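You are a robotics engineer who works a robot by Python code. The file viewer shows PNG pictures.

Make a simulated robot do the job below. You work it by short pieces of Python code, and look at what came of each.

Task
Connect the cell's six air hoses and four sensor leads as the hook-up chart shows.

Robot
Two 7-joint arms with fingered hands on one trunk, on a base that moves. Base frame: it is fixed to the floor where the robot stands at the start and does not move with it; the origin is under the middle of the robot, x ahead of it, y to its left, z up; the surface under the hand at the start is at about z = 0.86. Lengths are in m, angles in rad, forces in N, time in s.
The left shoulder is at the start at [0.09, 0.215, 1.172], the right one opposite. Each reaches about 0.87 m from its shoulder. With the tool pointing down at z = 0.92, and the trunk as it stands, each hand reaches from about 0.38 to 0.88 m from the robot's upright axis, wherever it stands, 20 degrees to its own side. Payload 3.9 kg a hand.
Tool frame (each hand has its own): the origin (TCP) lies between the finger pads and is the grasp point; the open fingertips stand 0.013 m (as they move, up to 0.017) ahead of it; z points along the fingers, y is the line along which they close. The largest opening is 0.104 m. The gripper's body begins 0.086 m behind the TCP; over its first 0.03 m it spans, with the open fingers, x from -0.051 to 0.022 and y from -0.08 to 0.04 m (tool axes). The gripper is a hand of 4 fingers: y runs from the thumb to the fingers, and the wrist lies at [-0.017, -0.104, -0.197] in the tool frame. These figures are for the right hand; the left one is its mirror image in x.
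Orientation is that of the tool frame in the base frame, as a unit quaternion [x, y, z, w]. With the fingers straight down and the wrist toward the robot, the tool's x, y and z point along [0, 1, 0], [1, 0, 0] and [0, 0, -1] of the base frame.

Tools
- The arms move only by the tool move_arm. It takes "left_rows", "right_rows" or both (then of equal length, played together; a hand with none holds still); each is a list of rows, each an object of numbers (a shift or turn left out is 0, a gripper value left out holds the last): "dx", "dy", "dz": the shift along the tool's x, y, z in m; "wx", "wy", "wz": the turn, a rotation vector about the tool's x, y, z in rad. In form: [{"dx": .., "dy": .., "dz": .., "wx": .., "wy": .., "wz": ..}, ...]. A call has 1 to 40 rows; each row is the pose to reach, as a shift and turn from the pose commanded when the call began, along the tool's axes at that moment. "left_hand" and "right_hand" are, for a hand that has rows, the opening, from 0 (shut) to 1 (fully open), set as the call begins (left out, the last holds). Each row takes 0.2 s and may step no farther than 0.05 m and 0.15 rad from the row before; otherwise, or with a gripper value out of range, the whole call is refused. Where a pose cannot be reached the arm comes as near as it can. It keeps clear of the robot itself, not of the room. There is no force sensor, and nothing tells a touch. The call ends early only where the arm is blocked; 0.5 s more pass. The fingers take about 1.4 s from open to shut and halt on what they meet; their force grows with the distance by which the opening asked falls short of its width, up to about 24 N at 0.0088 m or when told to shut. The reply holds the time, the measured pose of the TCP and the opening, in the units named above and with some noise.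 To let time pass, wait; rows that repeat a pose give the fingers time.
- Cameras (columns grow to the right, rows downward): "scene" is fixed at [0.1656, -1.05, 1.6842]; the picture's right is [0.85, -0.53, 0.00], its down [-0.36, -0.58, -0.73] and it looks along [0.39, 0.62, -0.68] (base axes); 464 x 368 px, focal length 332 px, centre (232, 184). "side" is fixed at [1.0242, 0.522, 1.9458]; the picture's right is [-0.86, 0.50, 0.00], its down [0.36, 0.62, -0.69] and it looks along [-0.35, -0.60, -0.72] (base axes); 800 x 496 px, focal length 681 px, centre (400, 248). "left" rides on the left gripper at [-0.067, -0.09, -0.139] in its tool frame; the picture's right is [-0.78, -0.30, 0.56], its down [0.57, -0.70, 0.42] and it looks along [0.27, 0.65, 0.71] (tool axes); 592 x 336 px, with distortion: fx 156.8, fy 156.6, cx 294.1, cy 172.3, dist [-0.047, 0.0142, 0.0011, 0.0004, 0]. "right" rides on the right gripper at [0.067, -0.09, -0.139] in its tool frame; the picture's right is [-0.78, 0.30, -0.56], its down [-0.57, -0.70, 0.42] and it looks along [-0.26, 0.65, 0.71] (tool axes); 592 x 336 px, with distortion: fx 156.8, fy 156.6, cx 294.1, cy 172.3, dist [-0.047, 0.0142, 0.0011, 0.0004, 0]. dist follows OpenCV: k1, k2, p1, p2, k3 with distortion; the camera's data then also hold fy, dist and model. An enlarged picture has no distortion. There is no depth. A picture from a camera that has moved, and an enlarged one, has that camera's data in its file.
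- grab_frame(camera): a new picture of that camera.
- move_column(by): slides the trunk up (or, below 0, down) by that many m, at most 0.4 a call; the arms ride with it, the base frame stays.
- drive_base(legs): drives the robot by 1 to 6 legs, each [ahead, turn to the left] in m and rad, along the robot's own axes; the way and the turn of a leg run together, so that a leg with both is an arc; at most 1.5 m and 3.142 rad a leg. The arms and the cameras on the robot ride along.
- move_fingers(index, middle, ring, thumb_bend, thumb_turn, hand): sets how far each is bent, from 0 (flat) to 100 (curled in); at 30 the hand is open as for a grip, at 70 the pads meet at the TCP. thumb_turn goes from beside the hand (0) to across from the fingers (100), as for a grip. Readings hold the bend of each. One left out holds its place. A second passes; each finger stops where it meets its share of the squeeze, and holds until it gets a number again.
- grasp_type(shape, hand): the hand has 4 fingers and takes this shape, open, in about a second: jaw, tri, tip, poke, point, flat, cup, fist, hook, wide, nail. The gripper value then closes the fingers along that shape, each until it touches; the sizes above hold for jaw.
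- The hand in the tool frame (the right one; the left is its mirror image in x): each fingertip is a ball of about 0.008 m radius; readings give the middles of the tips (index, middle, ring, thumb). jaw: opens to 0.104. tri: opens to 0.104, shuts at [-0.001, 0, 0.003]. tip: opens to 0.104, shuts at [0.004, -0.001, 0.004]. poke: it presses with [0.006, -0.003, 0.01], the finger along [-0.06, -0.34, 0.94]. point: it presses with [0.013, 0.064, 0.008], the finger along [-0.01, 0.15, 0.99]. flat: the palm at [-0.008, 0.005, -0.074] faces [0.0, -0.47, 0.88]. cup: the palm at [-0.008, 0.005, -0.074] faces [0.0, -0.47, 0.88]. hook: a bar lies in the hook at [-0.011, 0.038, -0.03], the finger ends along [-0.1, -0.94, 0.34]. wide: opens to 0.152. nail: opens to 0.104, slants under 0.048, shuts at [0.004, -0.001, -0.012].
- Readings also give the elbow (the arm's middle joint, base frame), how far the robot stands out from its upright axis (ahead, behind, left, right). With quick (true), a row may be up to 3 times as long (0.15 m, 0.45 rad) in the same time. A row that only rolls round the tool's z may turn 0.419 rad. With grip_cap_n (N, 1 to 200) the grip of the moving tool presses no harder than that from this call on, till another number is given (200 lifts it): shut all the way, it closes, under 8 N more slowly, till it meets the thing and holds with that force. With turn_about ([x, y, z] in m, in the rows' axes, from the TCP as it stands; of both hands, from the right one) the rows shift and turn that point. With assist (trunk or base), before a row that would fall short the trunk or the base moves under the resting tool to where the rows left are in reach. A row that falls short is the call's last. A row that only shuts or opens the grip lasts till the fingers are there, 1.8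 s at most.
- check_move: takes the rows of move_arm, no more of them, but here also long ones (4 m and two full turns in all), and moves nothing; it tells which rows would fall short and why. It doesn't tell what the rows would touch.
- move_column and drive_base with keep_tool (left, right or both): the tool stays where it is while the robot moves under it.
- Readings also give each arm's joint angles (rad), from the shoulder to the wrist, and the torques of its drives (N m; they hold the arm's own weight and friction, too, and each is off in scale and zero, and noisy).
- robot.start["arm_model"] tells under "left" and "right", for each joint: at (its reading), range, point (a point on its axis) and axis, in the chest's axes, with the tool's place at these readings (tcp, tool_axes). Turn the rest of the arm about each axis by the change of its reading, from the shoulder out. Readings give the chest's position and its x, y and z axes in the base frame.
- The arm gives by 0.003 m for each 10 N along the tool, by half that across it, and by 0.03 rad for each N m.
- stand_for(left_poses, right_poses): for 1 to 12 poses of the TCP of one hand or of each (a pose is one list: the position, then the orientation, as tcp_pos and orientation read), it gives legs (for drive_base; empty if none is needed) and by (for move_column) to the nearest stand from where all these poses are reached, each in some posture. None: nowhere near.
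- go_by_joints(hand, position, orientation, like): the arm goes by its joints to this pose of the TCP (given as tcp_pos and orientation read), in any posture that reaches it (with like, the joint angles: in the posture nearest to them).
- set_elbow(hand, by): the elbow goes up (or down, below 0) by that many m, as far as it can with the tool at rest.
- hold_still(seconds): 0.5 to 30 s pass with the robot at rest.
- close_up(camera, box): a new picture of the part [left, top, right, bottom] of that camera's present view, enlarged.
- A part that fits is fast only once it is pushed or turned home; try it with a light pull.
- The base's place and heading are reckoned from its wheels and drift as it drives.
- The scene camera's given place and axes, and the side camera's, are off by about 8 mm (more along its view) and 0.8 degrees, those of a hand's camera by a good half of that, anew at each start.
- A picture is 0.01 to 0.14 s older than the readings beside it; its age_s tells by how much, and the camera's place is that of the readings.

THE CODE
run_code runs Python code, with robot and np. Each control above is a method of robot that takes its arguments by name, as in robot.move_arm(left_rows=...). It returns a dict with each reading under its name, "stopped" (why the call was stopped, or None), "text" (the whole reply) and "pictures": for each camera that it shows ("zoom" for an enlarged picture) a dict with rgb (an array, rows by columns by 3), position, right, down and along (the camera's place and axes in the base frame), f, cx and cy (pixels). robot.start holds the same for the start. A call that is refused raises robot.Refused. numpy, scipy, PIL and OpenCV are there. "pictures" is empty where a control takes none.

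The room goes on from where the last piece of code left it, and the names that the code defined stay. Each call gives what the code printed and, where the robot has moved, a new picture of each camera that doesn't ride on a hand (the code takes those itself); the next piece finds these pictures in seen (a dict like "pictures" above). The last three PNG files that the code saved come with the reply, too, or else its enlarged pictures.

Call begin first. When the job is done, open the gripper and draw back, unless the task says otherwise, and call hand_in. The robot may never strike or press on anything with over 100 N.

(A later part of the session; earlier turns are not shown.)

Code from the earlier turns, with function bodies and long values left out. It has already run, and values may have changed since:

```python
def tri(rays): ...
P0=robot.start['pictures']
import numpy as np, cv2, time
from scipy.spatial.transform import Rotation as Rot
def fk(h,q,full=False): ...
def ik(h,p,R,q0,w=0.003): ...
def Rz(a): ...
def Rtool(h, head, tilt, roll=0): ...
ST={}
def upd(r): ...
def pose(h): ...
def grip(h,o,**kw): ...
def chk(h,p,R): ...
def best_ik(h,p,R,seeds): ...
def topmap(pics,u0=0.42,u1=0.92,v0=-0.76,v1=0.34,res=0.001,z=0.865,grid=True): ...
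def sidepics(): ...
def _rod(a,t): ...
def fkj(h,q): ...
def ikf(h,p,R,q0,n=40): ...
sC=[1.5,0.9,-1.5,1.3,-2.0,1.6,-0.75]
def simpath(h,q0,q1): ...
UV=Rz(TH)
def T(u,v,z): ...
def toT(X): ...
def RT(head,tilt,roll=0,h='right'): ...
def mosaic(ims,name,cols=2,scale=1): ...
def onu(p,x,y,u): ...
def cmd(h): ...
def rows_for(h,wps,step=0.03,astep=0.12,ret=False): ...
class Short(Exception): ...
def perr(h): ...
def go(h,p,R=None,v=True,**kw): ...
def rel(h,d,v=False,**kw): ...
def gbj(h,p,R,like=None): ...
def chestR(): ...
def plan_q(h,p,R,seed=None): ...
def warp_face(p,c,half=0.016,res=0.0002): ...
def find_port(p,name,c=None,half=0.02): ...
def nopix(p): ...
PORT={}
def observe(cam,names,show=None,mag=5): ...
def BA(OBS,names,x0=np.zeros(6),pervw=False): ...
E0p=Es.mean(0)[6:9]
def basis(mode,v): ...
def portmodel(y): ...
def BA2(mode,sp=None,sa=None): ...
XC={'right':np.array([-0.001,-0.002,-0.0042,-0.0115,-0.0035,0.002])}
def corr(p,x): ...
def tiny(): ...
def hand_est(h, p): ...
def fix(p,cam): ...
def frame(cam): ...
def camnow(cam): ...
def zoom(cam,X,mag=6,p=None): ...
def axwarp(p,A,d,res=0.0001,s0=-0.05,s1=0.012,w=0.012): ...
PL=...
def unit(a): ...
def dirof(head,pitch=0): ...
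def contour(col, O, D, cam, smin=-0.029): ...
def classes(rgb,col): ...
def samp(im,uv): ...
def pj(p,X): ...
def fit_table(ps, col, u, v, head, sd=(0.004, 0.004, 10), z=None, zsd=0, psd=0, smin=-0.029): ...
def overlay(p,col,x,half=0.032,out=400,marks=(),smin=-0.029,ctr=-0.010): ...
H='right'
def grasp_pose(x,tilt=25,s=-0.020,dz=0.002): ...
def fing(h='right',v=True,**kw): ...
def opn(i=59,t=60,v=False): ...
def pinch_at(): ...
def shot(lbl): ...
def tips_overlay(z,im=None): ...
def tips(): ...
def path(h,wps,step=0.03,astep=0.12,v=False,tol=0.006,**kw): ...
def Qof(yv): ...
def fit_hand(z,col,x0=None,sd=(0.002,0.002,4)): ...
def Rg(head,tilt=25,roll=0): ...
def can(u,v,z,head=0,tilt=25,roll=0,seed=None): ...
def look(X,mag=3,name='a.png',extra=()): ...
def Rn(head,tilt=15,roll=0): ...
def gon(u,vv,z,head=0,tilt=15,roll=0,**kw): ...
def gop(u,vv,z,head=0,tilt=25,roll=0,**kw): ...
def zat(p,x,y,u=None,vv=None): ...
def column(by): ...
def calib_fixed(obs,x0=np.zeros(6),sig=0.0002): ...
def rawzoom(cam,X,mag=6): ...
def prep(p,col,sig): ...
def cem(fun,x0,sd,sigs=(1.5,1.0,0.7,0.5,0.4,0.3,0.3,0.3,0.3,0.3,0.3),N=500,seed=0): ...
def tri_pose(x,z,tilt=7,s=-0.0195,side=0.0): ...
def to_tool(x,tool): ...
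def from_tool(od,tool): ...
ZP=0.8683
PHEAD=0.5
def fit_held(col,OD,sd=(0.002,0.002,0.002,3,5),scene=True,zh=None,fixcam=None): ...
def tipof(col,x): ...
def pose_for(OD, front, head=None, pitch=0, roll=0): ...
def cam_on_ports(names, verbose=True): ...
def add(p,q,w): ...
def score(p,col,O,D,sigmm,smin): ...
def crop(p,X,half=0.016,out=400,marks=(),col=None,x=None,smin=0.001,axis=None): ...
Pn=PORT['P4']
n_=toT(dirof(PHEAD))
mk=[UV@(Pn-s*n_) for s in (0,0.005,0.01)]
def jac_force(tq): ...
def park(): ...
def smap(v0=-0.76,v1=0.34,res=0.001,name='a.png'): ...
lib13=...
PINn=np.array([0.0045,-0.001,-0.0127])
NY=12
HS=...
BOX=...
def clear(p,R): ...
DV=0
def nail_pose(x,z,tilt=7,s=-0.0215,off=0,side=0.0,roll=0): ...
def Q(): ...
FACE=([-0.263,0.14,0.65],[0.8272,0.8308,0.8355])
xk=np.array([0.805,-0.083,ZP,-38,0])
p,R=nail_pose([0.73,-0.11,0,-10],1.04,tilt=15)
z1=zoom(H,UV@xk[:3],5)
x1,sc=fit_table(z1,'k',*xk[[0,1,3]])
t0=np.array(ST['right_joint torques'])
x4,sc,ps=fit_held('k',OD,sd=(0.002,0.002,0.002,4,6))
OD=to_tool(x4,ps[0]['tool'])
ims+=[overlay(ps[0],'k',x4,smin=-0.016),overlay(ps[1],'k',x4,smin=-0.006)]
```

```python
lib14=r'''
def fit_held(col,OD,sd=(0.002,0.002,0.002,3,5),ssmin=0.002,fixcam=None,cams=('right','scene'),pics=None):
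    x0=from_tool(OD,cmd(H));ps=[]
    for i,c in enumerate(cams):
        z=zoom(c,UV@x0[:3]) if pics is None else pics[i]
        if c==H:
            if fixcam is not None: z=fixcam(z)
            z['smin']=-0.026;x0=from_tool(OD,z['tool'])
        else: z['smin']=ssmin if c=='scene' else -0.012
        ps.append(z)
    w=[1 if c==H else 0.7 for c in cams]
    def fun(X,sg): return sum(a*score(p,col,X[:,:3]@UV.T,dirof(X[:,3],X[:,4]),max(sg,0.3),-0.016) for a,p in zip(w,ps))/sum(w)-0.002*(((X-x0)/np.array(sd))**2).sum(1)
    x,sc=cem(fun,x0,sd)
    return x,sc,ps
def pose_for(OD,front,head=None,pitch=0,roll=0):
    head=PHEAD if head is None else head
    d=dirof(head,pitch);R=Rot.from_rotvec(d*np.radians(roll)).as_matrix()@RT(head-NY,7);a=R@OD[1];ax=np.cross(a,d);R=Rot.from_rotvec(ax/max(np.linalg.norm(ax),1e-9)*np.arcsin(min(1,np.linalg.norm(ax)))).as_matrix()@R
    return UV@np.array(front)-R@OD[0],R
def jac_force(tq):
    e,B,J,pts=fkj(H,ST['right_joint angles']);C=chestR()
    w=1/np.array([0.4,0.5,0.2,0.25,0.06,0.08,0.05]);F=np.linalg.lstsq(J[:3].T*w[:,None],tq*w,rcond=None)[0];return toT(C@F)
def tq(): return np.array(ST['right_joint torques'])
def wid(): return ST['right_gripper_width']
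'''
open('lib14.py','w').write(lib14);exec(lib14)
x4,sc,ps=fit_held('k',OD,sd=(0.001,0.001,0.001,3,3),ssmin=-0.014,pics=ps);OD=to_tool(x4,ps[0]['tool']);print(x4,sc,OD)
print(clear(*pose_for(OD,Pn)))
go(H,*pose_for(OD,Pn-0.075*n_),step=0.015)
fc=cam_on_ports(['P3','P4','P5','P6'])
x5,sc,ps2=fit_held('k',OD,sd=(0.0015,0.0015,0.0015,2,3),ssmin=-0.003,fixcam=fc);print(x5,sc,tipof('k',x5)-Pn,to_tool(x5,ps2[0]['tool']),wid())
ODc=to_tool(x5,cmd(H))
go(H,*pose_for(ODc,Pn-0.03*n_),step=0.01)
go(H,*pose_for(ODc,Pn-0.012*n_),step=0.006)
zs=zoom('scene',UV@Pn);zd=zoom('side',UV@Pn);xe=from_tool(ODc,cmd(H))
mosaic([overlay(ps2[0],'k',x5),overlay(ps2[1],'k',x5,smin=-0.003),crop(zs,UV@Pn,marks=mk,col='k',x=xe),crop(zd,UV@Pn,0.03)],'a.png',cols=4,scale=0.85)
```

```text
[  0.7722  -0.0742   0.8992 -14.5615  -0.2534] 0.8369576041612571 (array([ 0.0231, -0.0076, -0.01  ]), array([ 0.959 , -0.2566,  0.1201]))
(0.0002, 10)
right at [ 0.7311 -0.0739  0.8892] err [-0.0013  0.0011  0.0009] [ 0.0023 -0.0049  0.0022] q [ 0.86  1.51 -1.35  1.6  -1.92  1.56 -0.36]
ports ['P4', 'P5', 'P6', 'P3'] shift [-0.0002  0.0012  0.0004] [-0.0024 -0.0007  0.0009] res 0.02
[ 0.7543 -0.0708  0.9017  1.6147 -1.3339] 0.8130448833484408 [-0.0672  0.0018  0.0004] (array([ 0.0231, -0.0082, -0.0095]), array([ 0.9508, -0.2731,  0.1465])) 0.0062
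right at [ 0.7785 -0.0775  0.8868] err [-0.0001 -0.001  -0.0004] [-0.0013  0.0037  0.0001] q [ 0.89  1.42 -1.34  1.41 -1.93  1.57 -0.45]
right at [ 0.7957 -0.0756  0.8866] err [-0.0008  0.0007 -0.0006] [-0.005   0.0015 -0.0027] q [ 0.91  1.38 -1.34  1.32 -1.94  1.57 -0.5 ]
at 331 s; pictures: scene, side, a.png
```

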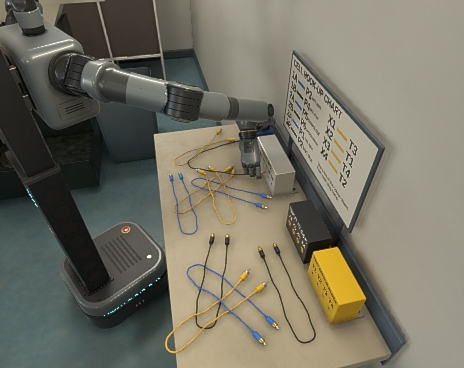

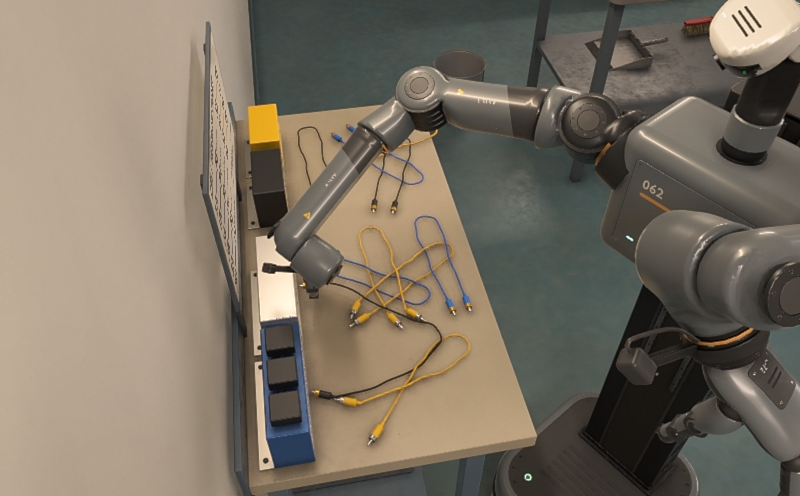

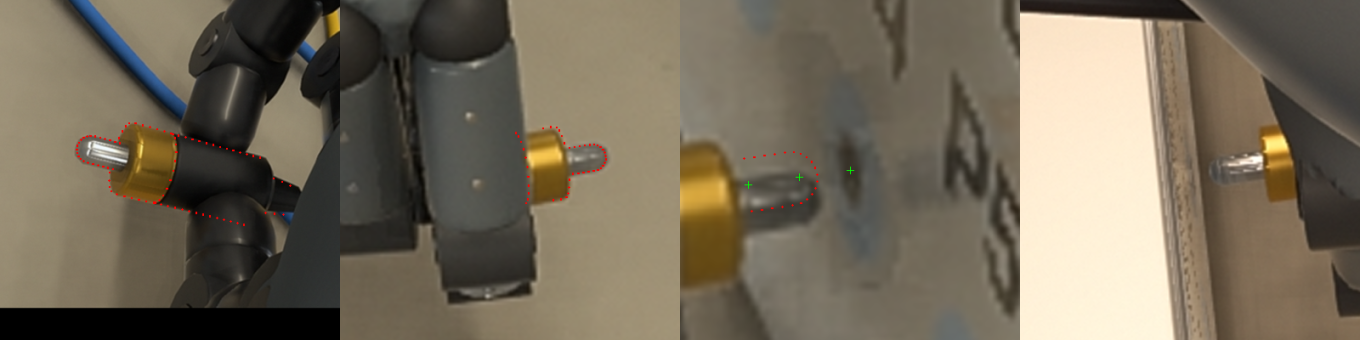

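```python
x6,sc,ps3=fit_held('k',ODc,sd=(0.0015,0.0015,0.0015,3,5),ssmin=-0.004);print(x6,sc,tipof('k',x6)-Pn,to_tool(x6,ps3[0]['tool']),wid())
ims=[overlay(ps3[0],'k',x6),crop(ps3[1],UV@Pn,marks=mk,col='k',x=x6,smin=-0.004)]
# back to the stand-off for a port-referenced measure that also calibrates the side camera
rel(H,[-0.06,0,0],step=0.015)
fc=cam_on_ports(['P3','P4','P5','P6'])
x5,sc,ps2=fit_held('k',to_tool(x6,ps3[0]['tool']),sd=(0.0015,0.0015,0.0015,3,5),ssmin=-0.003,fixcam=fc);print(x5,sc,tipof('k',x5)-Pn,to_tool(x5,ps2[0]['tool']),wid())
zd=zoom('side',UV@x5[:3])
ims+=[overlay(ps2[0],'k',x5),overlay(zd,'k',x5,smin=-0.004)]
mosaic(ims,'a.png',cols=4,scale=0.85)
```

```text
[ 0.8167 -0.0769  0.9025  4.6369 -2.0384] 0.3970303070286356 [-0.0049 -0.0038  0.0011] (array([ 0.0218, -0.005 , -0.0126]), array([ 0.9224, -0.345 ,  0.1738])) 0.0063
ports ['P4', 'P5', 'P6', 'P3'] shift [-0.0011  0.0002 -0.0001] [-0.0028 -0.0002  0.0023] res 0.09
[ 0.7574 -0.0752  0.8998  0.1404  0.625 ] 0.800948093046005 [-0.0641 -0.0027 -0.0012] (array([ 0.0231, -0.0078, -0.0092]), array([ 0.9546, -0.2674,  0.131 ])) 0.0063
at 334 s; pictures: scene, side, a.png
```

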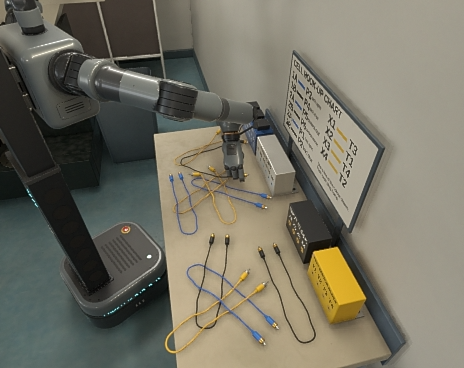

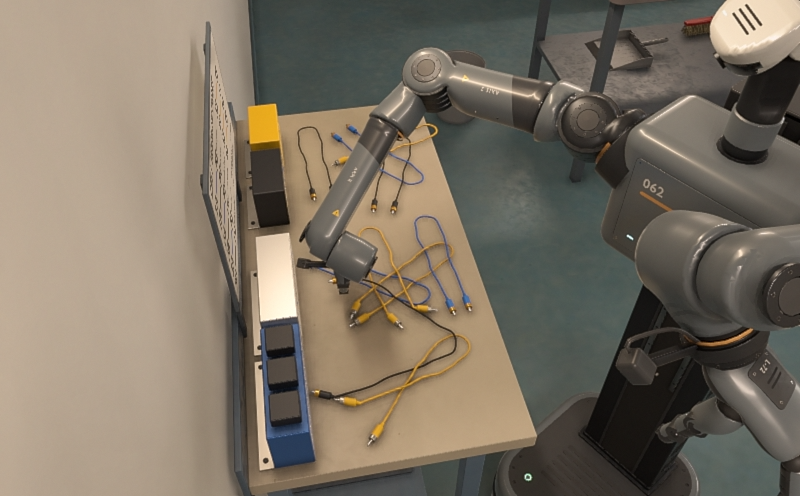

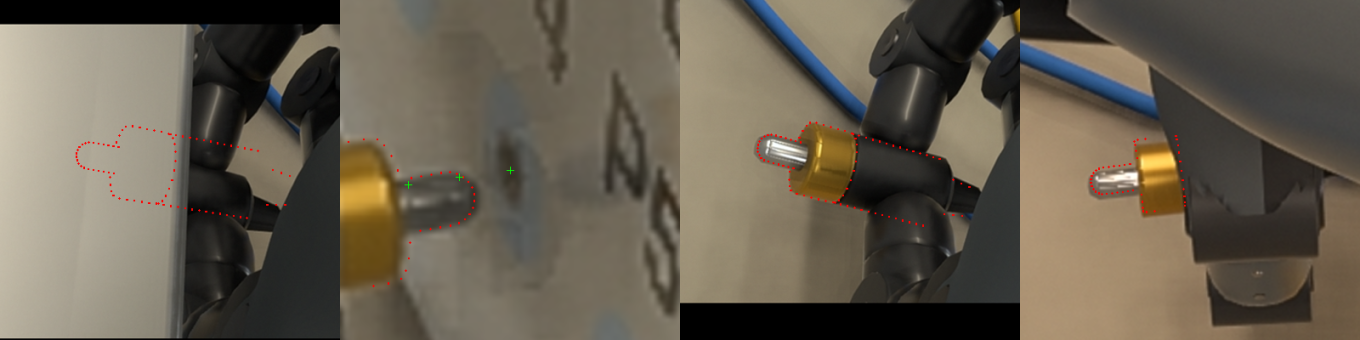

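```python
lib15=r'''
def side_cal(col,x,cam='side',smin=-0.005,z=None):
    z=z or zoom(cam,UV@x[:3]);z['smin']=smin;O=UV@x[:3];D=dirof(x[3],x[4]);V=unit(O-z['position']);a=unit(np.cross(V,D));b=np.cross(a,V)
    def fun(X,sg): return score(z,col,O+X[:,:1]*a+X[:,1:2]*b,np.tile(D,(len(X),1)),max(sg,0.3),smin)
    y,sc=cem(fun,[0,0,0],[0.0025,0.0025,0]);d=y[0]*a+y[1]*b
    return d,sc,z
def apply_cal(cam,d):
    C=np.stack([P0[cam][k] for k in ('right','down','along')],1);x=XC.get(cam,np.zeros(6)).copy();x[:3]-=C.T@d;XC[cam]=x
def fit_near(col,xe,cams=('scene','side'),sd=(0.0015,0.002,0.002,1.0,1.5),smin=(-0.004,-0.004)):
    ps=[]
    for c,s in zip(cams,smin):
        z=zoom(c,UV@xe[:3]);z['smin']=s;ps.append(z)
    def fun(X,sg): return np.mean([score(p,col,X[:,:3]@UV.T,dirof(X[:,3],X[:,4]),max(sg,0.3),0) for p in ps],0)-0.002*(((X-xe)/np.array(sd))**2).sum(1)
    x,sc=cem(fun,xe,sd)
    return x,[round(float(score(p,col,(UV@x[:3])[None],dirof(x[3],x[4])[None],0.3,0)[0]),2) for p in ps],ps
def axerr(col,x,Pn):
    e=tipof(col,x)-Pn;n=toT(dirof(PHEAD));a=e@n;l=e-a*n;return np.array([a,l[1],l[2]])
def nearpics(col,x,ps,Pn,out=300,half=0.016):
    n=toT(dirof(PHEAD));mk=[UV@(Pn-s*n) for s in (0,0.005,0.01)]
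    return [crop(p,UV@(Pn-0.008*n),half,out,marks=mk,col=col,x=x,smin=p.get('smin',-0.004)) for p in ps]
'''
open('lib15.py','w').write(lib15);exec(lib15)
d,sc,_=side_cal('k',x5,z=zd);print(toT(d),sc);apply_cal('side',d)
ODc=to_tool(x5,cmd(H))
go(H,*pose_for(ODc,Pn-0.03*n_),step=0.01,v=False)
go(H,*pose_for(ODc,Pn-0.012*n_),step=0.006,v=False)
ims=[]
for it in range(3):
    x6,sc,ps3=fit_near('k',from_tool(ODc,cmd(H)));e=axerr('k',x6,Pn);print(x6,sc,e*1e3)
    if it==0: ims+=nearpics('k',x6,ps3,Pn)
    if np.hypot(*e[1:])<0.0004: break
    rel(H,[0,-e[1],-e[2]]);ODc=to_tool(x6-[0,e[1],e[2],0,0],cmd(H))
ims+=nearpics('k',x6,ps3,Pn)
mosaic(ims,'a.png',cols=4)
```

```text
[ 0.0006  0.0008 -0.0007] 0.8877184697437775
[ 0.8199 -0.0726  0.9017  0.8459 -1.312 ] [0.68, 0.58] [-1.6666 -0.0329  0.3582]
at 337 s; pictures: scene, side, a.png
```

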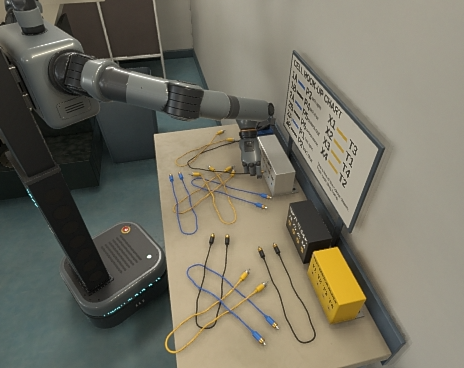

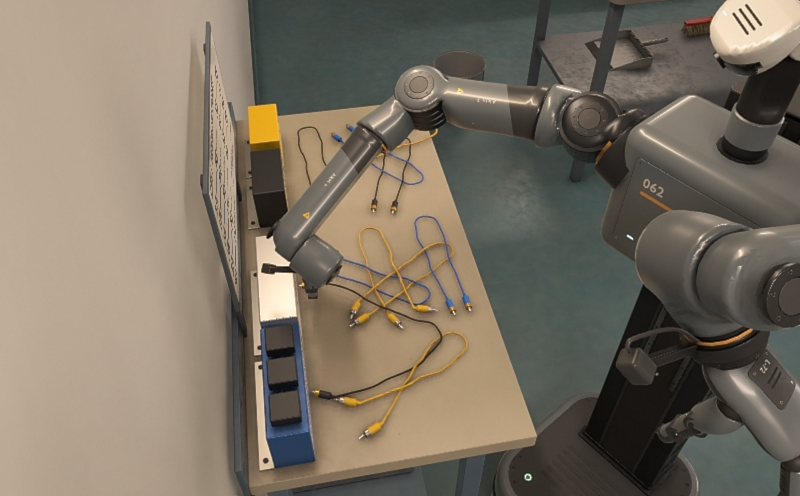

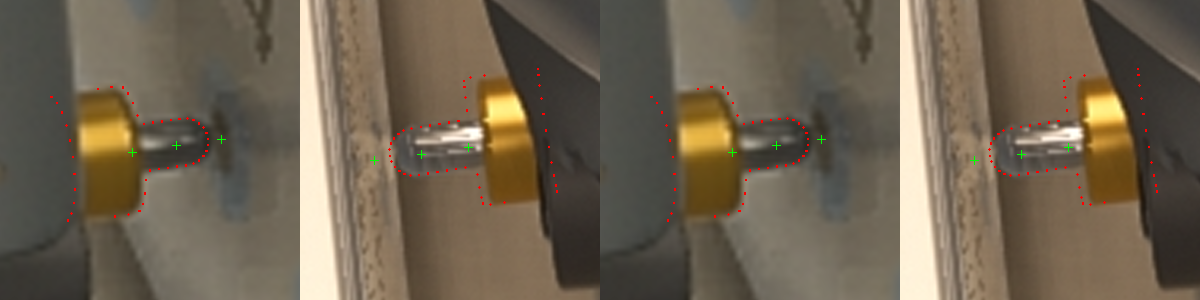

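```python
t0=tq();ims=[]
rel(H,[0,0,-0.0002])
for k in range(4):
    rel(H,0.002*n_,tol=0.012)
    print(k,perr(H)[0],'F',np.round(jac_force(tq()-t0),1),wid(),tips().ravel())
    ims+=[crop(zoom(c,UV@Pn),UV@(Pn-0.008*n_),0.016,250,marks=mk) for c in ('scene','side')]
    if wid()<0.003 or jac_force(tq()-t0)[0]>8: break
mosaic(ims[::2]+ims[1::2],'a.png',cols=len(ims)//2)
```

```text
0 [ 0.0001 -0.0006 -0.0014] F [0.5 0.4 1.1] 0.0063 [ 0.0076  0.0077 -0.0118  0.0001 -0.0137 -0.0136]
1 [-0.0018 -0.0011  0.0011] F [1.9 0.2 1.5] 0.0062 [ 0.0076  0.0077 -0.0118  0.0001 -0.0137 -0.0136]
2 [-0.0023  0.0002  0.0013] F [3.1 0.3 1.1] 0.0062 [ 0.0076  0.0077 -0.0118  0.0001 -0.0137 -0.0136]
3 [-0.002  -0.0005  0.0007] F [4.1 0.5 0.7] 0.0062 [ 0.0076  0.0077 -0.0118  0.0002 -0.0137 -0.0143]
at 339 s; pictures: scene, side, a.png
```

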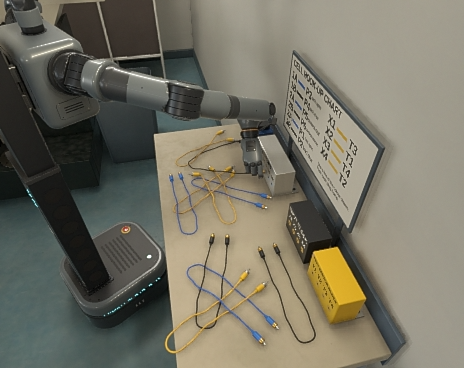

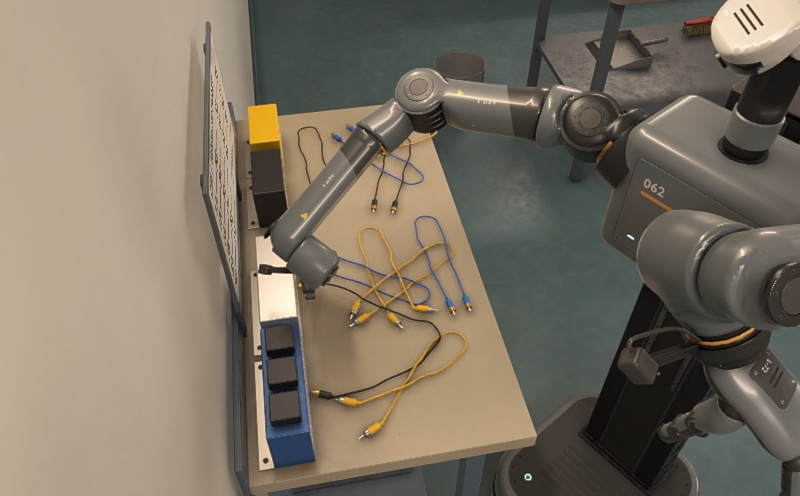

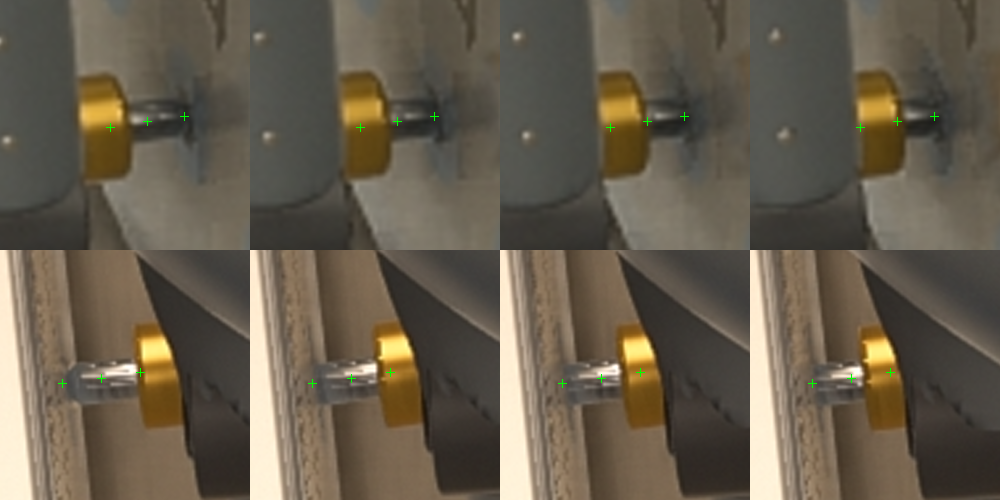

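```python
ims=[]
for k in range(4):
    rel(H,0.002*n_,tol=0.014)
    print(k,perr(H)[0],'F',np.round(jac_force(tq()-t0),1),wid(),tips().ravel())
    ims+=[crop(zoom(c,UV@Pn),UV@(Pn-0.008*n_),0.016,250,marks=mk) for c in ('scene','side')]
    if wid()<0.003 or jac_force(tq()-t0)[0]>15: break
mosaic(ims[::2]+ims[1::2],'a.png',cols=len(ims)//2)
```

```text
0 [-0.003  -0.0002  0.0007] F [6.2 1.  0.8] 0.0062 [ 0.0076  0.0077 -0.0118  0.0002 -0.0137 -0.0143]
1 [-0.0045 -0.0005  0.0005] F [7.8 1.2 0.2] 0.0063 [ 0.0076  0.0077 -0.0118  0.0002 -0.0137 -0.0143]
2 [-0.0037 -0.0002 -0.0017] F [6.9 1.1 0.2] 0.0063 [ 0.0076  0.0077 -0.0118 -0.0007 -0.014  -0.0151]
3 [-0.0036 -0.0003  0.0002] F [7.3 1.3 0.3] 0.0063 [ 0.0076  0.0077 -0.0118 -0.0007 -0.014  -0.0151]
at 342 s; pictures: scene, side, a.png
```

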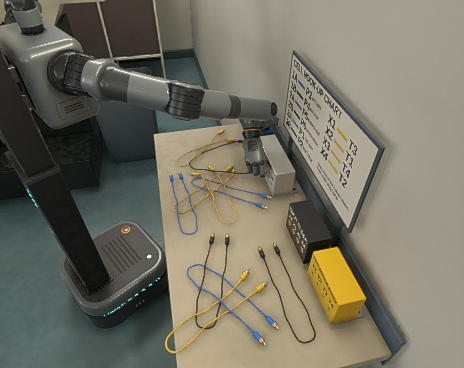

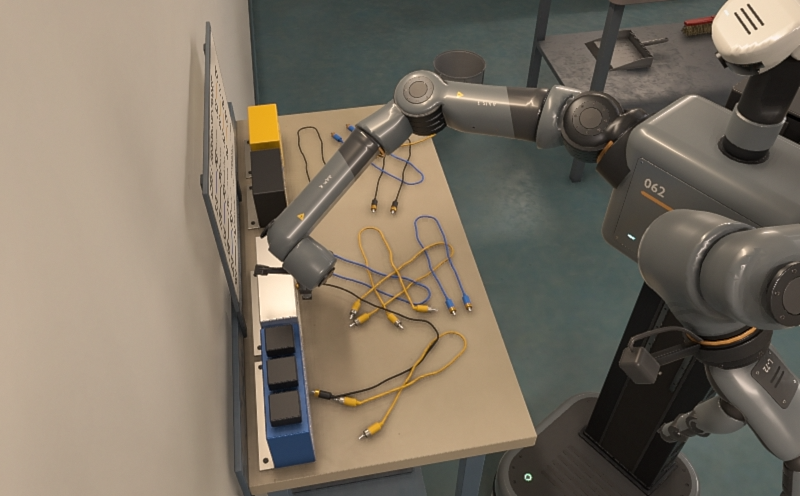

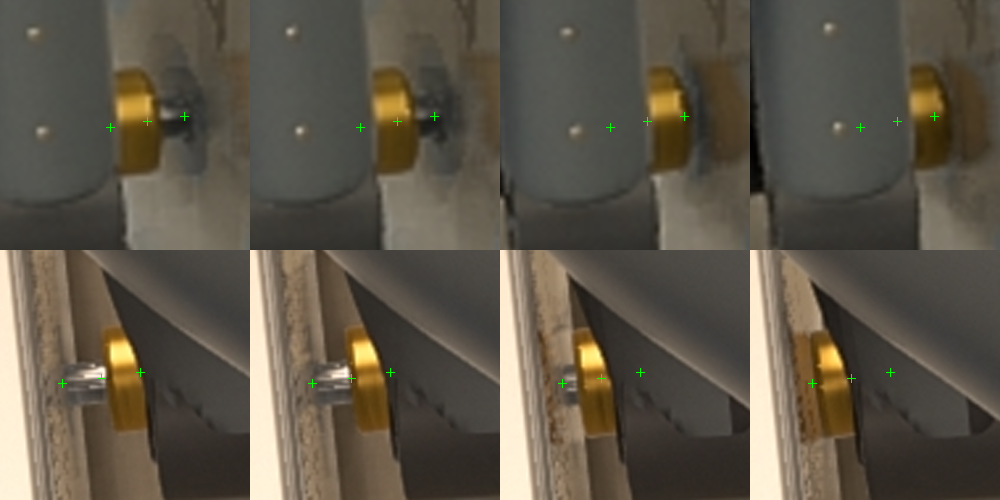

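```python
ims=[]
def st(lbl):
    print(lbl,perr(H)[0],'F',np.round(jac_force(tq()-t0),1),wid());ims.append(crop(zoom('side',UV@Pn),UV@(Pn-0.008*n_),0.016,250,marks=mk))
rel(H,0.002*n_,tol=0.014);st('+2')
rel(H,-0.006*n_,step=0.002,tol=0.014);st('-4')
rel(H,-0.003*n_,step=0.002,tol=0.014);st('-7')
rel(H,0.003*n_,step=0.002,tol=0.014)
grip(H,0.22);print(wid())
rel(H,[-0.003,0,0.0],tol=0.01)
rel(H,[-0.012,0,0.035],step=0.012)
rel(H,[-0.04,-0.03,0.02]);st('free')
mosaic(ims,'a.png',cols=4)
zoom('scene',UV@Pn);z=zoom(H,UV@Pn,5);mosaic([z,zoom('side',UV@Pn)],'b.png',scale=0.8)
```

```text
+2 [-0.0053 -0.0005  0.0002] F [10.1  0.8  0.3] 0.0062
-4 [-0.0018 -0.0012  0.0014] F [2.1 1.6 1.5] 0.0056
-7 [ 0.0021 -0.0004  0.0005] F [-2.4  1.   0.6] 0.0057
0.0244
free [-0.0017  0.0005  0.0002] F [-1.   0.6  1.2] 0.0242
at 349 s; pictures: scene, side, a.png, b.png
```

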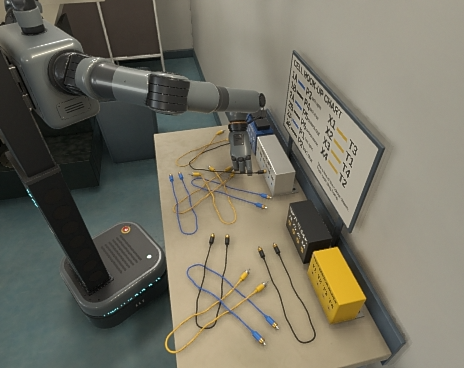

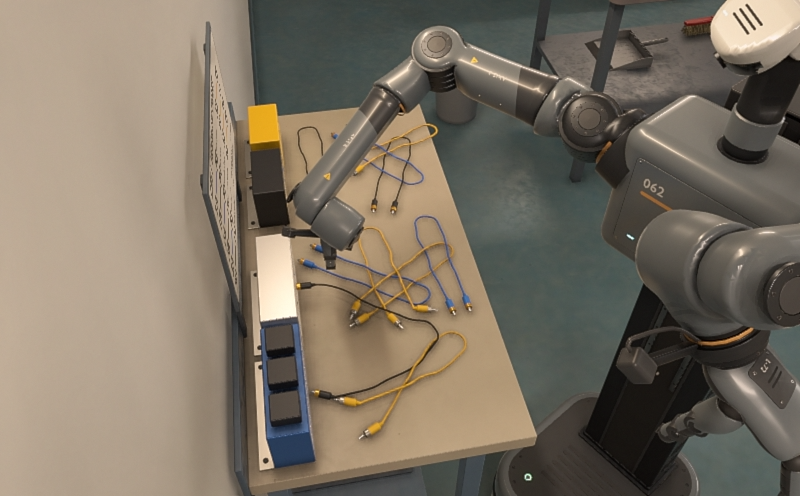

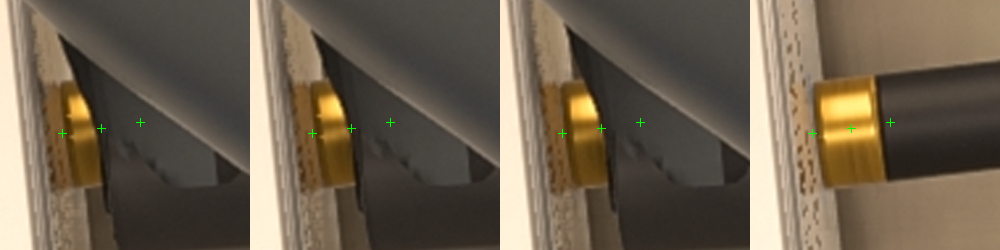

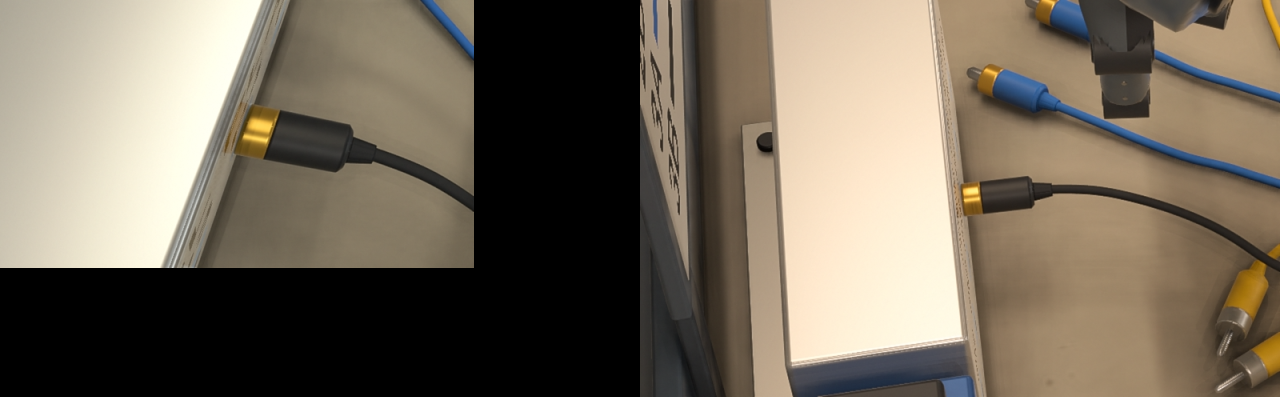

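```python
DONE={'P4':'k'}
def park(): go(H,T(0.71,-0.10,1.07),RT(-5,12),v=False);print(Q())
park();smap(v0=-0.35,res=0.0008)
```

```text
[ 1.    2.   -1.19  2.01 -1.83  1.69 -0.58]
at 350 s; pictures: scene, side, a.png
```

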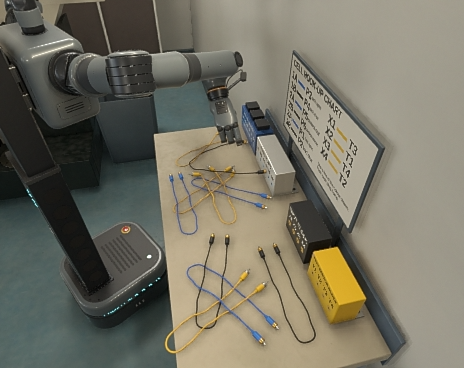

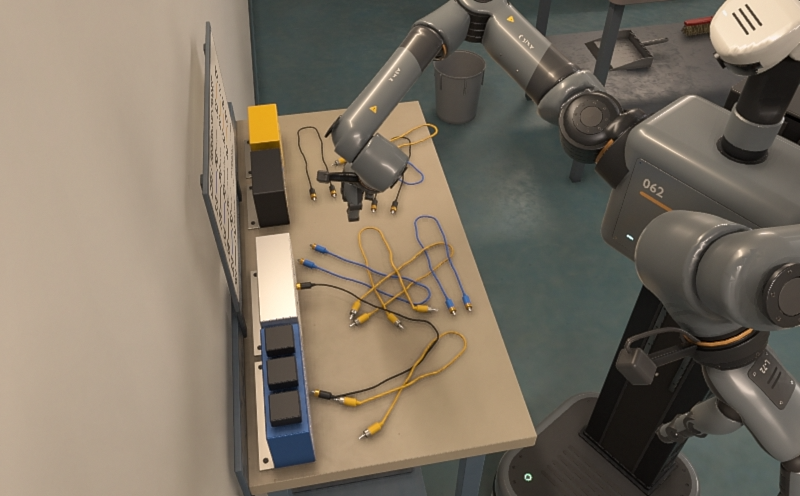

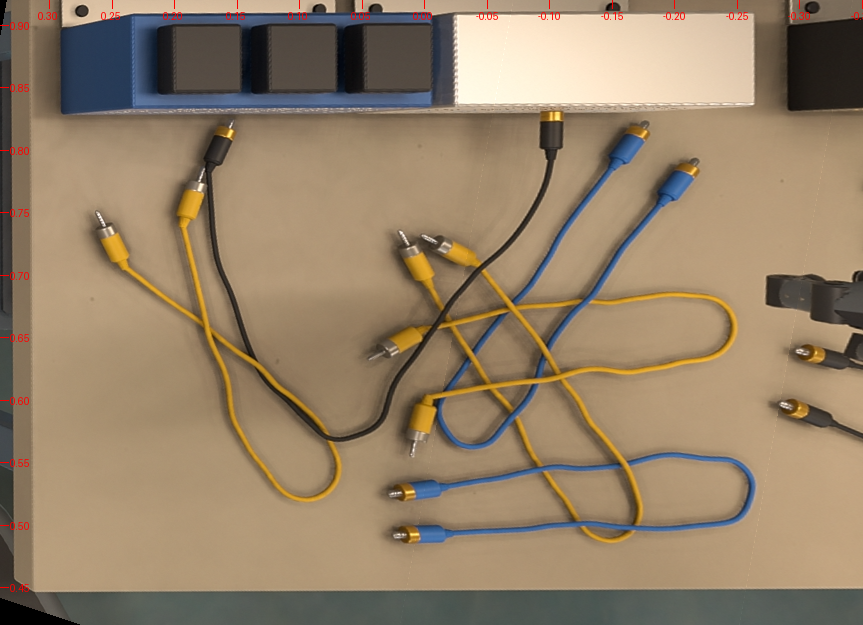

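```python
lib16=r'''
DN=unit(np.array([0.957,-0.26,0.125]))
def safe_go(p,R,zmin=None,**kw):
    # go up, over and down
    p0,R0=cmd(H)
    if np.linalg.norm((p-p0)[:2])>0.04 or np.linalg.norm(Rot.from_matrix(R0.T@R).as_rotvec())>0.3:
        zc=max(p[2],p0[2],0.935 if zmin is None else zmin)
        return path(H,[(np.r_[p0[:2],zc],R0),(np.r_[p[:2],zc],R),(p,R)],**kw)
    return go(H,p,R,v=False,**kw)
def locate(col,u,vv,head,off=None,sd=(0.005,0.005,10),z=0.93,side=-0.04,back=0.03):
    # hover beside the plug and fit it
    x=np.array([u,vv,ZP,head,0.])
    for o in ([off] if off is not None else [0,10,20,30,40]):
        p,R=nail_pose(x,z,tilt=12,s=-0.02-back,off=o,side=side)
        c=toT(p+R@E0p)
        if clear(p,R)[0]>0.008 and c[0]<0.83: break
    if clear(p,R)[0]<0.008: raise Exception('hover not clear')
    safe_go(p,R)
    z1=zoom(H,UV@x[:3]-0.01*dirof(head),5);x1,sc=fit_table(z1,col,u,vv,head,sd=sd);print('located',x1,round(sc,2),Q())
    return x1,z1
def pick(col,x,off=0,s=-0.0215,op=0.22,tilt=7,side=0.0,lift=(0,0,0.032),z=0.867):
    kw=dict(off=off,s=s,tilt=tilt,side=side);cl=clear(*nail_pose(x,z,**kw))
    if cl[0]<0.002: raise Exception('no clearance %s'%(cl,))
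    if ST['right_shape']!='nail': upd(robot.grasp_type(shape='nail',hand=H))
    grip(H,op)
    safe_go(*nail_pose(x,0.90,**kw))
    go(H,*nail_pose(x,0.884,**kw),step=0.008,v=False);t0=tq()
    go(H,*nail_pose(x,0.873,**kw),step=0.004,v=False,tol=0.008);F=jac_force(tq()-t0)
    if F[2]<-2.0 or perr(H)[0][2]>0.003:
        print('blocked above the table',F,perr(H)[0]);return None
    go(H,*nail_pose(x,z,**kw),step=0.003,v=False,tol=0.009);F=jac_force(tq()-t0);ez=perr(H)[0][2]
    grip(H,0.0,grip_cap_n=5);w0=wid()
    rel(H,np.array(lift)*0.4,step=0.006);w1=wid()
    grip(H,0.0,grip_cap_n=24)
    rel(H,np.array(lift)*0.6,step=0.008)
    print('pick: Fz %.1f ez %.4f widths'%(F[2],ez),w0,w1,wid())
    if wid()<0.003: return None
    return (PINn+[0,0,0.0005]-s*DN,DN.copy())
def measure(col,OD,sd=(0.003,0.002,0.002,3,5),ssmin=-0.006,cams=('right','scene')):
    x,sc,ps=fit_held(col,OD,sd=sd,ssmin=ssmin,cams=cams);OD=to_tool(x,ps[0]['tool']);print('held',x,round(sc,2),OD,wid())
    return OD,[overlay(p,col,x,out=300,smin=p['smin']) for p in ps]
def neighbours(n):
    L=list(PORT);i=L.index(n);return [m for m in L[max(0,i-1):i+4] if m not in DONE and PORT[m][1]>PORT[n][1]-0.2]
def align(col,OD,n,roll=0,so=0.075,tolm=0.00045,ssmin=-0.003):
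    Pn=PORT[n];nn=toT(dirof(PHEAD));lp=PL['sen' if col=='y' else 'air']['lp'];ims=[]
    print('clear',clear(*pose_for(OD,Pn,roll=roll)))
    p,R=pose_for(OD,Pn-so*nn,roll=roll);go(H,p+[0,0,0.012],R,step=0.02,v=False);go(H,p,R,step=0.006,v=False)
    fc=cam_on_ports(neighbours(n))
    x,sc,ps=fit_held(col,OD,sd=(0.002,0.0015,0.0015,2.5,4),ssmin=ssmin,fixcam=fc);OD=to_tool(x,ps[0]['tool']);print('standoff',x,round(sc,2),OD,wid(),Q())
    ims+=[overlay(p,col,x,out=300,smin=p['smin']) for p in ps]
    d,sc,zd=side_cal(col,x);print('side shift',toT(d)*1e3,round(sc,2))
    if fc is not None and sc>0.55 and np.linalg.norm(d)<0.004: apply_cal('side',d)
    else: print('SIDE NOT CALIBRATED')
    ODc=to_tool(x,cmd(H))
    path(H,[pose_for(ODc,Pn-0.035*nn,roll=roll)],step=0.01);go(H,*pose_for(ODc,Pn-(lp+0.004)*nn,roll=roll),step=0.005,v=False)
    for it in range(4):
        x,sc,ps=fit_near(col,from_tool(ODc,cmd(H)));e=axerr(col,x,Pn);print('near',x[3:],sc,e*1e3)
        ODc=to_tool(x,cmd(H))
        if np.hypot(*e[1:])<tolm or it==3: break
        rel(H,[0,-e[1],-e[2]])
    ims+=nearpics(col,x,ps,Pn);mosaic(ims,'a.png',cols=4)
    return ODc,e
def push(col,n,e,fmax=11,extra=0.008,pull=True):
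    Pn=PORT[n];nn=toT(dirof(PHEAD));lp=PL['sen' if col=='y' else 'air']['lp'];t0=tq();mk=[UV@(Pn-s*nn) for s in (0,0.005,0.01)];ims=[]
    def pic(c='side'): ims.append(crop(zoom(c,UV@Pn),UV@(Pn-0.008*nn),0.016,250,marks=mk))
    gap=-e[0];trav=0;log=[];total=gap+lp+extra;shown=False
    while trav<total-1e-6:
        st=min(0.002,total-trav);rel(H,st*nn,tol=0.015);trav+=st;F=jac_force(tq()-t0);log.append((round((trav-gap)*1e3,1),round(float(F[0]),1),round(wid()*1e3,1)))
        if not shown and trav-gap>0.004: pic();pic('scene');shown=True
        if wid()<0.003 or F[0]>fmax: break
    print('push',log,'F',np.round(F,1),perr(H)[0]);pic();pic('scene');mosaic(ims,'b.png',cols=4)
    return t0
def release(n,t0,op=0.2,back=(-0.045,-0.02,0.05)):
    Pn=PORT[n];nn=toT(dirof(PHEAD));mk=[UV@(Pn-s*nn) for s in (0,0.005,0.01)];ims=[];log=[]
    def pic(c='side'): ims.append(crop(zoom(c,UV@Pn),UV@(Pn-0.008*nn),0.016,250,marks=mk))
    rel(H,-0.005*nn,step=0.0025,tol=0.015);tr=0
    for k in range(5):
        F=jac_force(tq()-t0)[0];log.append(round(float(F),1))
        if F<-1.3: break
        rel(H,-0.0015*nn,tol=0.015)
    pic();rel(H,0.003*nn,tol=0.015)
    grip(H,op);p,R=cmd(H)
    up=-toT(R[:,2]);rel(H,up*0.006-0.002*nn,step=0.004,tol=0.01);rel(H,up*0.02-0.006*nn,step=0.008,tol=0.01);rel(H,np.array(back)*[1,1,0.5])
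    pic();pic('scene');print('pull',log);mosaic(ims,'c.png',cols=4)
'''
open('lib16.py','w').write(lib16);exec(lib16)
x1,z1=locate('k',0.818,0.157,-25,back=0.04,side=-0.02)
for off in (10,15,20,25,30): print(off,clear(*nail_pose(x1,0.867,off=off,s=-0.02)),clear(*nail_pose(x1,0.867,off=off,s=-0.02,tilt=14)))
mosaic([z1,overlay(z1,'k',x1,out=336)],'a.png')
```

```text
located [  0.8166   0.1576   0.8683 -24.0578   0.    ] 0.85 [ 1.4   0.85 -1.79  1.1  -1.52  1.71 -0.01]
10 (-0.0033, 12) (0.0063, 7)
15 (0.0016, 12) (0.0097, 6)
20 (0.0065, 12) (0.0132, 6)
25 (0.0115, 12) (0.0168, 6)
30 (0.0152, 17) (0.0198, 1)
at 354 s; pictures: scene, side, a.png
```

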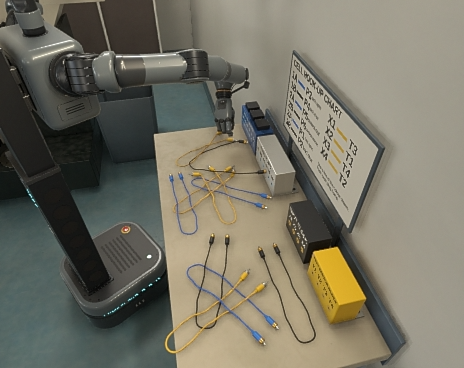

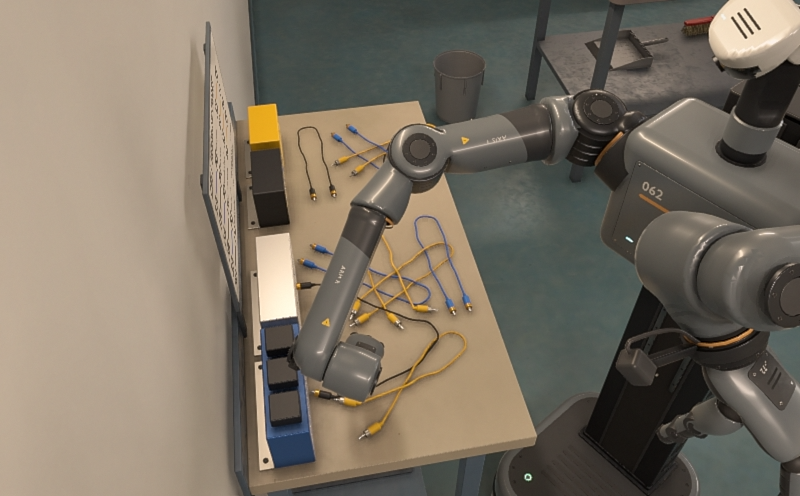

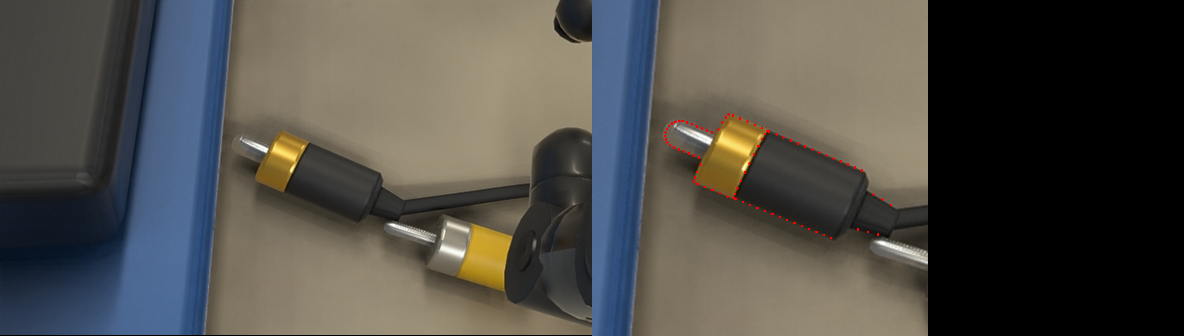

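```python
OD0=(PINn+0.0215*DN,DN)
for n in ('1A','1B'):
    for ro in (0,22,-22): print(n,ro,plan_q(H,*pose_for(OD0,PORT[n]+[0.006,0,0],roll=ro))[:3],clear(*pose_for(OD0,PORT[n],roll=ro)))
OD=pick('k',x1,off=14,tilt=11,s=-0.0205,lift=(-0.012,0,0.032))
if OD is not None:
    rel(H,[-0.035,0.02,0.005],step=0.012)
    OD,ims=measure('k',OD,ssmin=-0.010);mosaic(ims,'a.png')
```

```text
1A 0 (array([ 1.3205,  0.1824, -1.6487,  0.0349, -1.7235,  1.7104, -0.6699]), np.float64(0.014954707952227113), np.float64(0.0)) (0.0092, 10)
1A 22 (array([ 1.3123,  0.7182, -1.6279,  0.7899, -1.472 ,  1.4266, -0.4308]), np.float64(1.1076527975504038e-13), np.float64(0.580528519773259)) (0.0033, 9)
1A -22 (array([ 1.1492,  0.2623, -0.8687,  0.4349, -2.8463,  2.0071, -0.5831]), np.float64(0.04568506996739783), np.float64(0.0)) (0.0091, 6)
1B 0 (array([ 1.3512,  0.4735, -1.7876,  0.4739, -1.5698,  1.6835, -0.4853]), np.float64(3.204671329769007e-11), np.float64(0.32364917979607233)) (0.002, 10)
1B 22 (array([ 1.2951,  0.8329, -1.6292,  0.9142, -1.4838,  1.4044, -0.4221]), np.float64(2.893084420460519e-14), np.float64(0.6027617879657441)) (0.0031, 9)
1B -22 (array([ 1.2704,  0.1337, -1.0111,  0.0349, -2.6974,  1.9   , -0.6588]), np.float64(0.03498474353866641), np.float64(4.696418254290791e-10)) (0.0021, 10)
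pick: Fz -3.1 ez 0.0021 widths 0.013 0.0093 0.0069
held [ 0.7711  0.1836  0.9025 -8.7556  0.0914] 0.85 (array([ 0.0238, -0.0069, -0.0072]), array([ 0.9558, -0.2308,  0.1823])) 0.0069
at 364 s; pictures: scene, side, a.png
```

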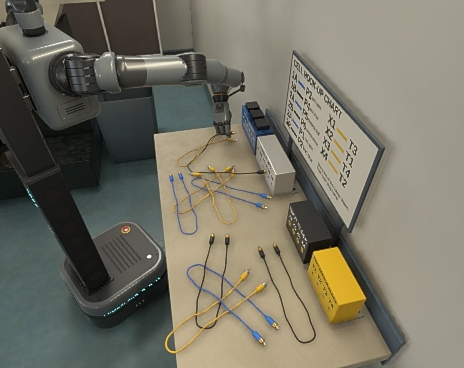

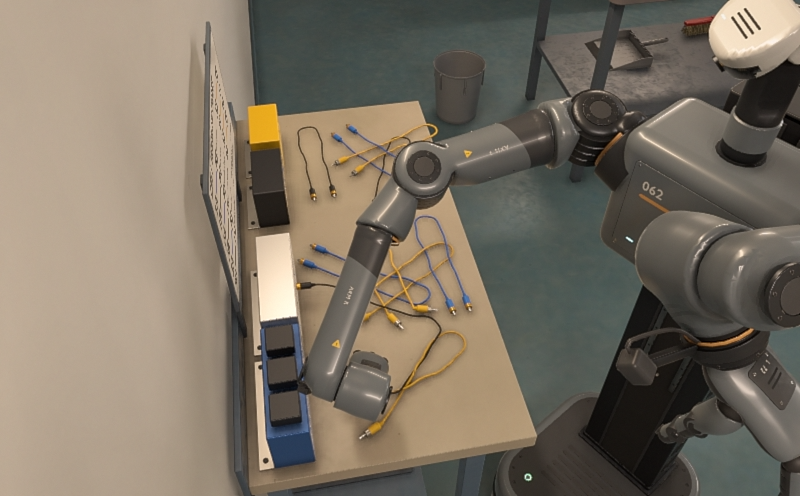

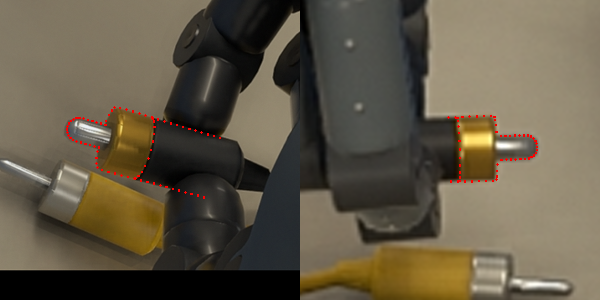

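```python
ODc,e=align('k',OD,'1B',roll=10)
```

```text
clear (0.0062, 9)
ports ['1B', '2A', '3A', '1A'] shift [-0.0007 -0.0005  0.0004] [-0.0038 -0.0009 -0.0013] res 0.04
standoff [ 0.7516  0.2286  0.9019  0.9109 -0.4471] 0.87 (array([ 0.024 , -0.0074, -0.0074]), array([ 0.9524, -0.2388,  0.1896])) 0.0069 [ 1.38  0.83 -1.75  1.22 -1.58  1.51 -0.08]
side shift [ 0.3686  1.1988 -0.7129] 0.91
near [0.7642 0.7379] [0.84, 0.93] [-4.6912 -0.2373  0.3263]
at 368 s; pictures: scene, side, a.png
```

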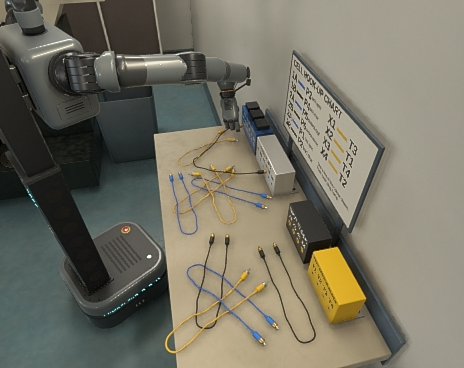

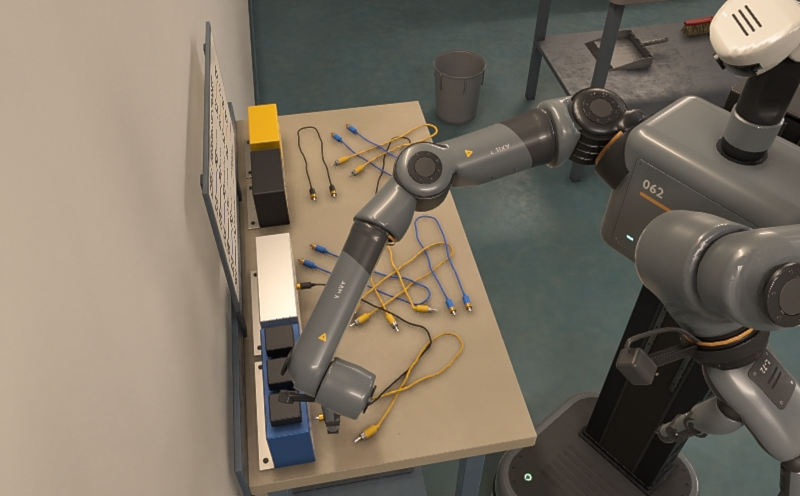

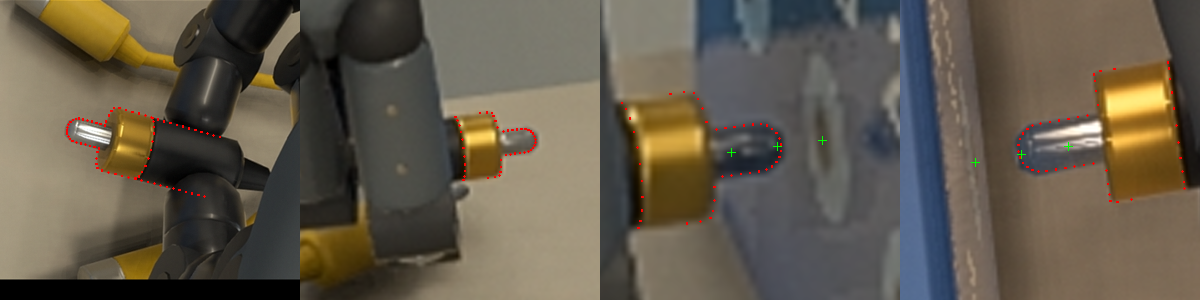

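```python
t0=push('k','1B',e)
```

```text
push [(np.float64(-2.7), -0.4, 6.3), (np.float64(-0.7), -0.2, 6.3), (np.float64(1.3), 1.5, 6.3), (np.float64(3.3), 2.3, 6.4), (np.float64(5.3), 4.0, 5.6), (np.float64(7.3), 4.7, 5.5), (np.float64(9.3), 7.3, 5.5), (np.float64(11.3), 9.1, 5.9), (np.float64(13.3), 10.8, 5.9), (np.float64(15.3), 9.2, 6.0), (np.float64(16.7), 10.8, 6.0)] F [10.8  1.8 -0.6] [-0.0065 -0.0006 -0.    ]
at 375 s; pictures: scene, side, b.png
```

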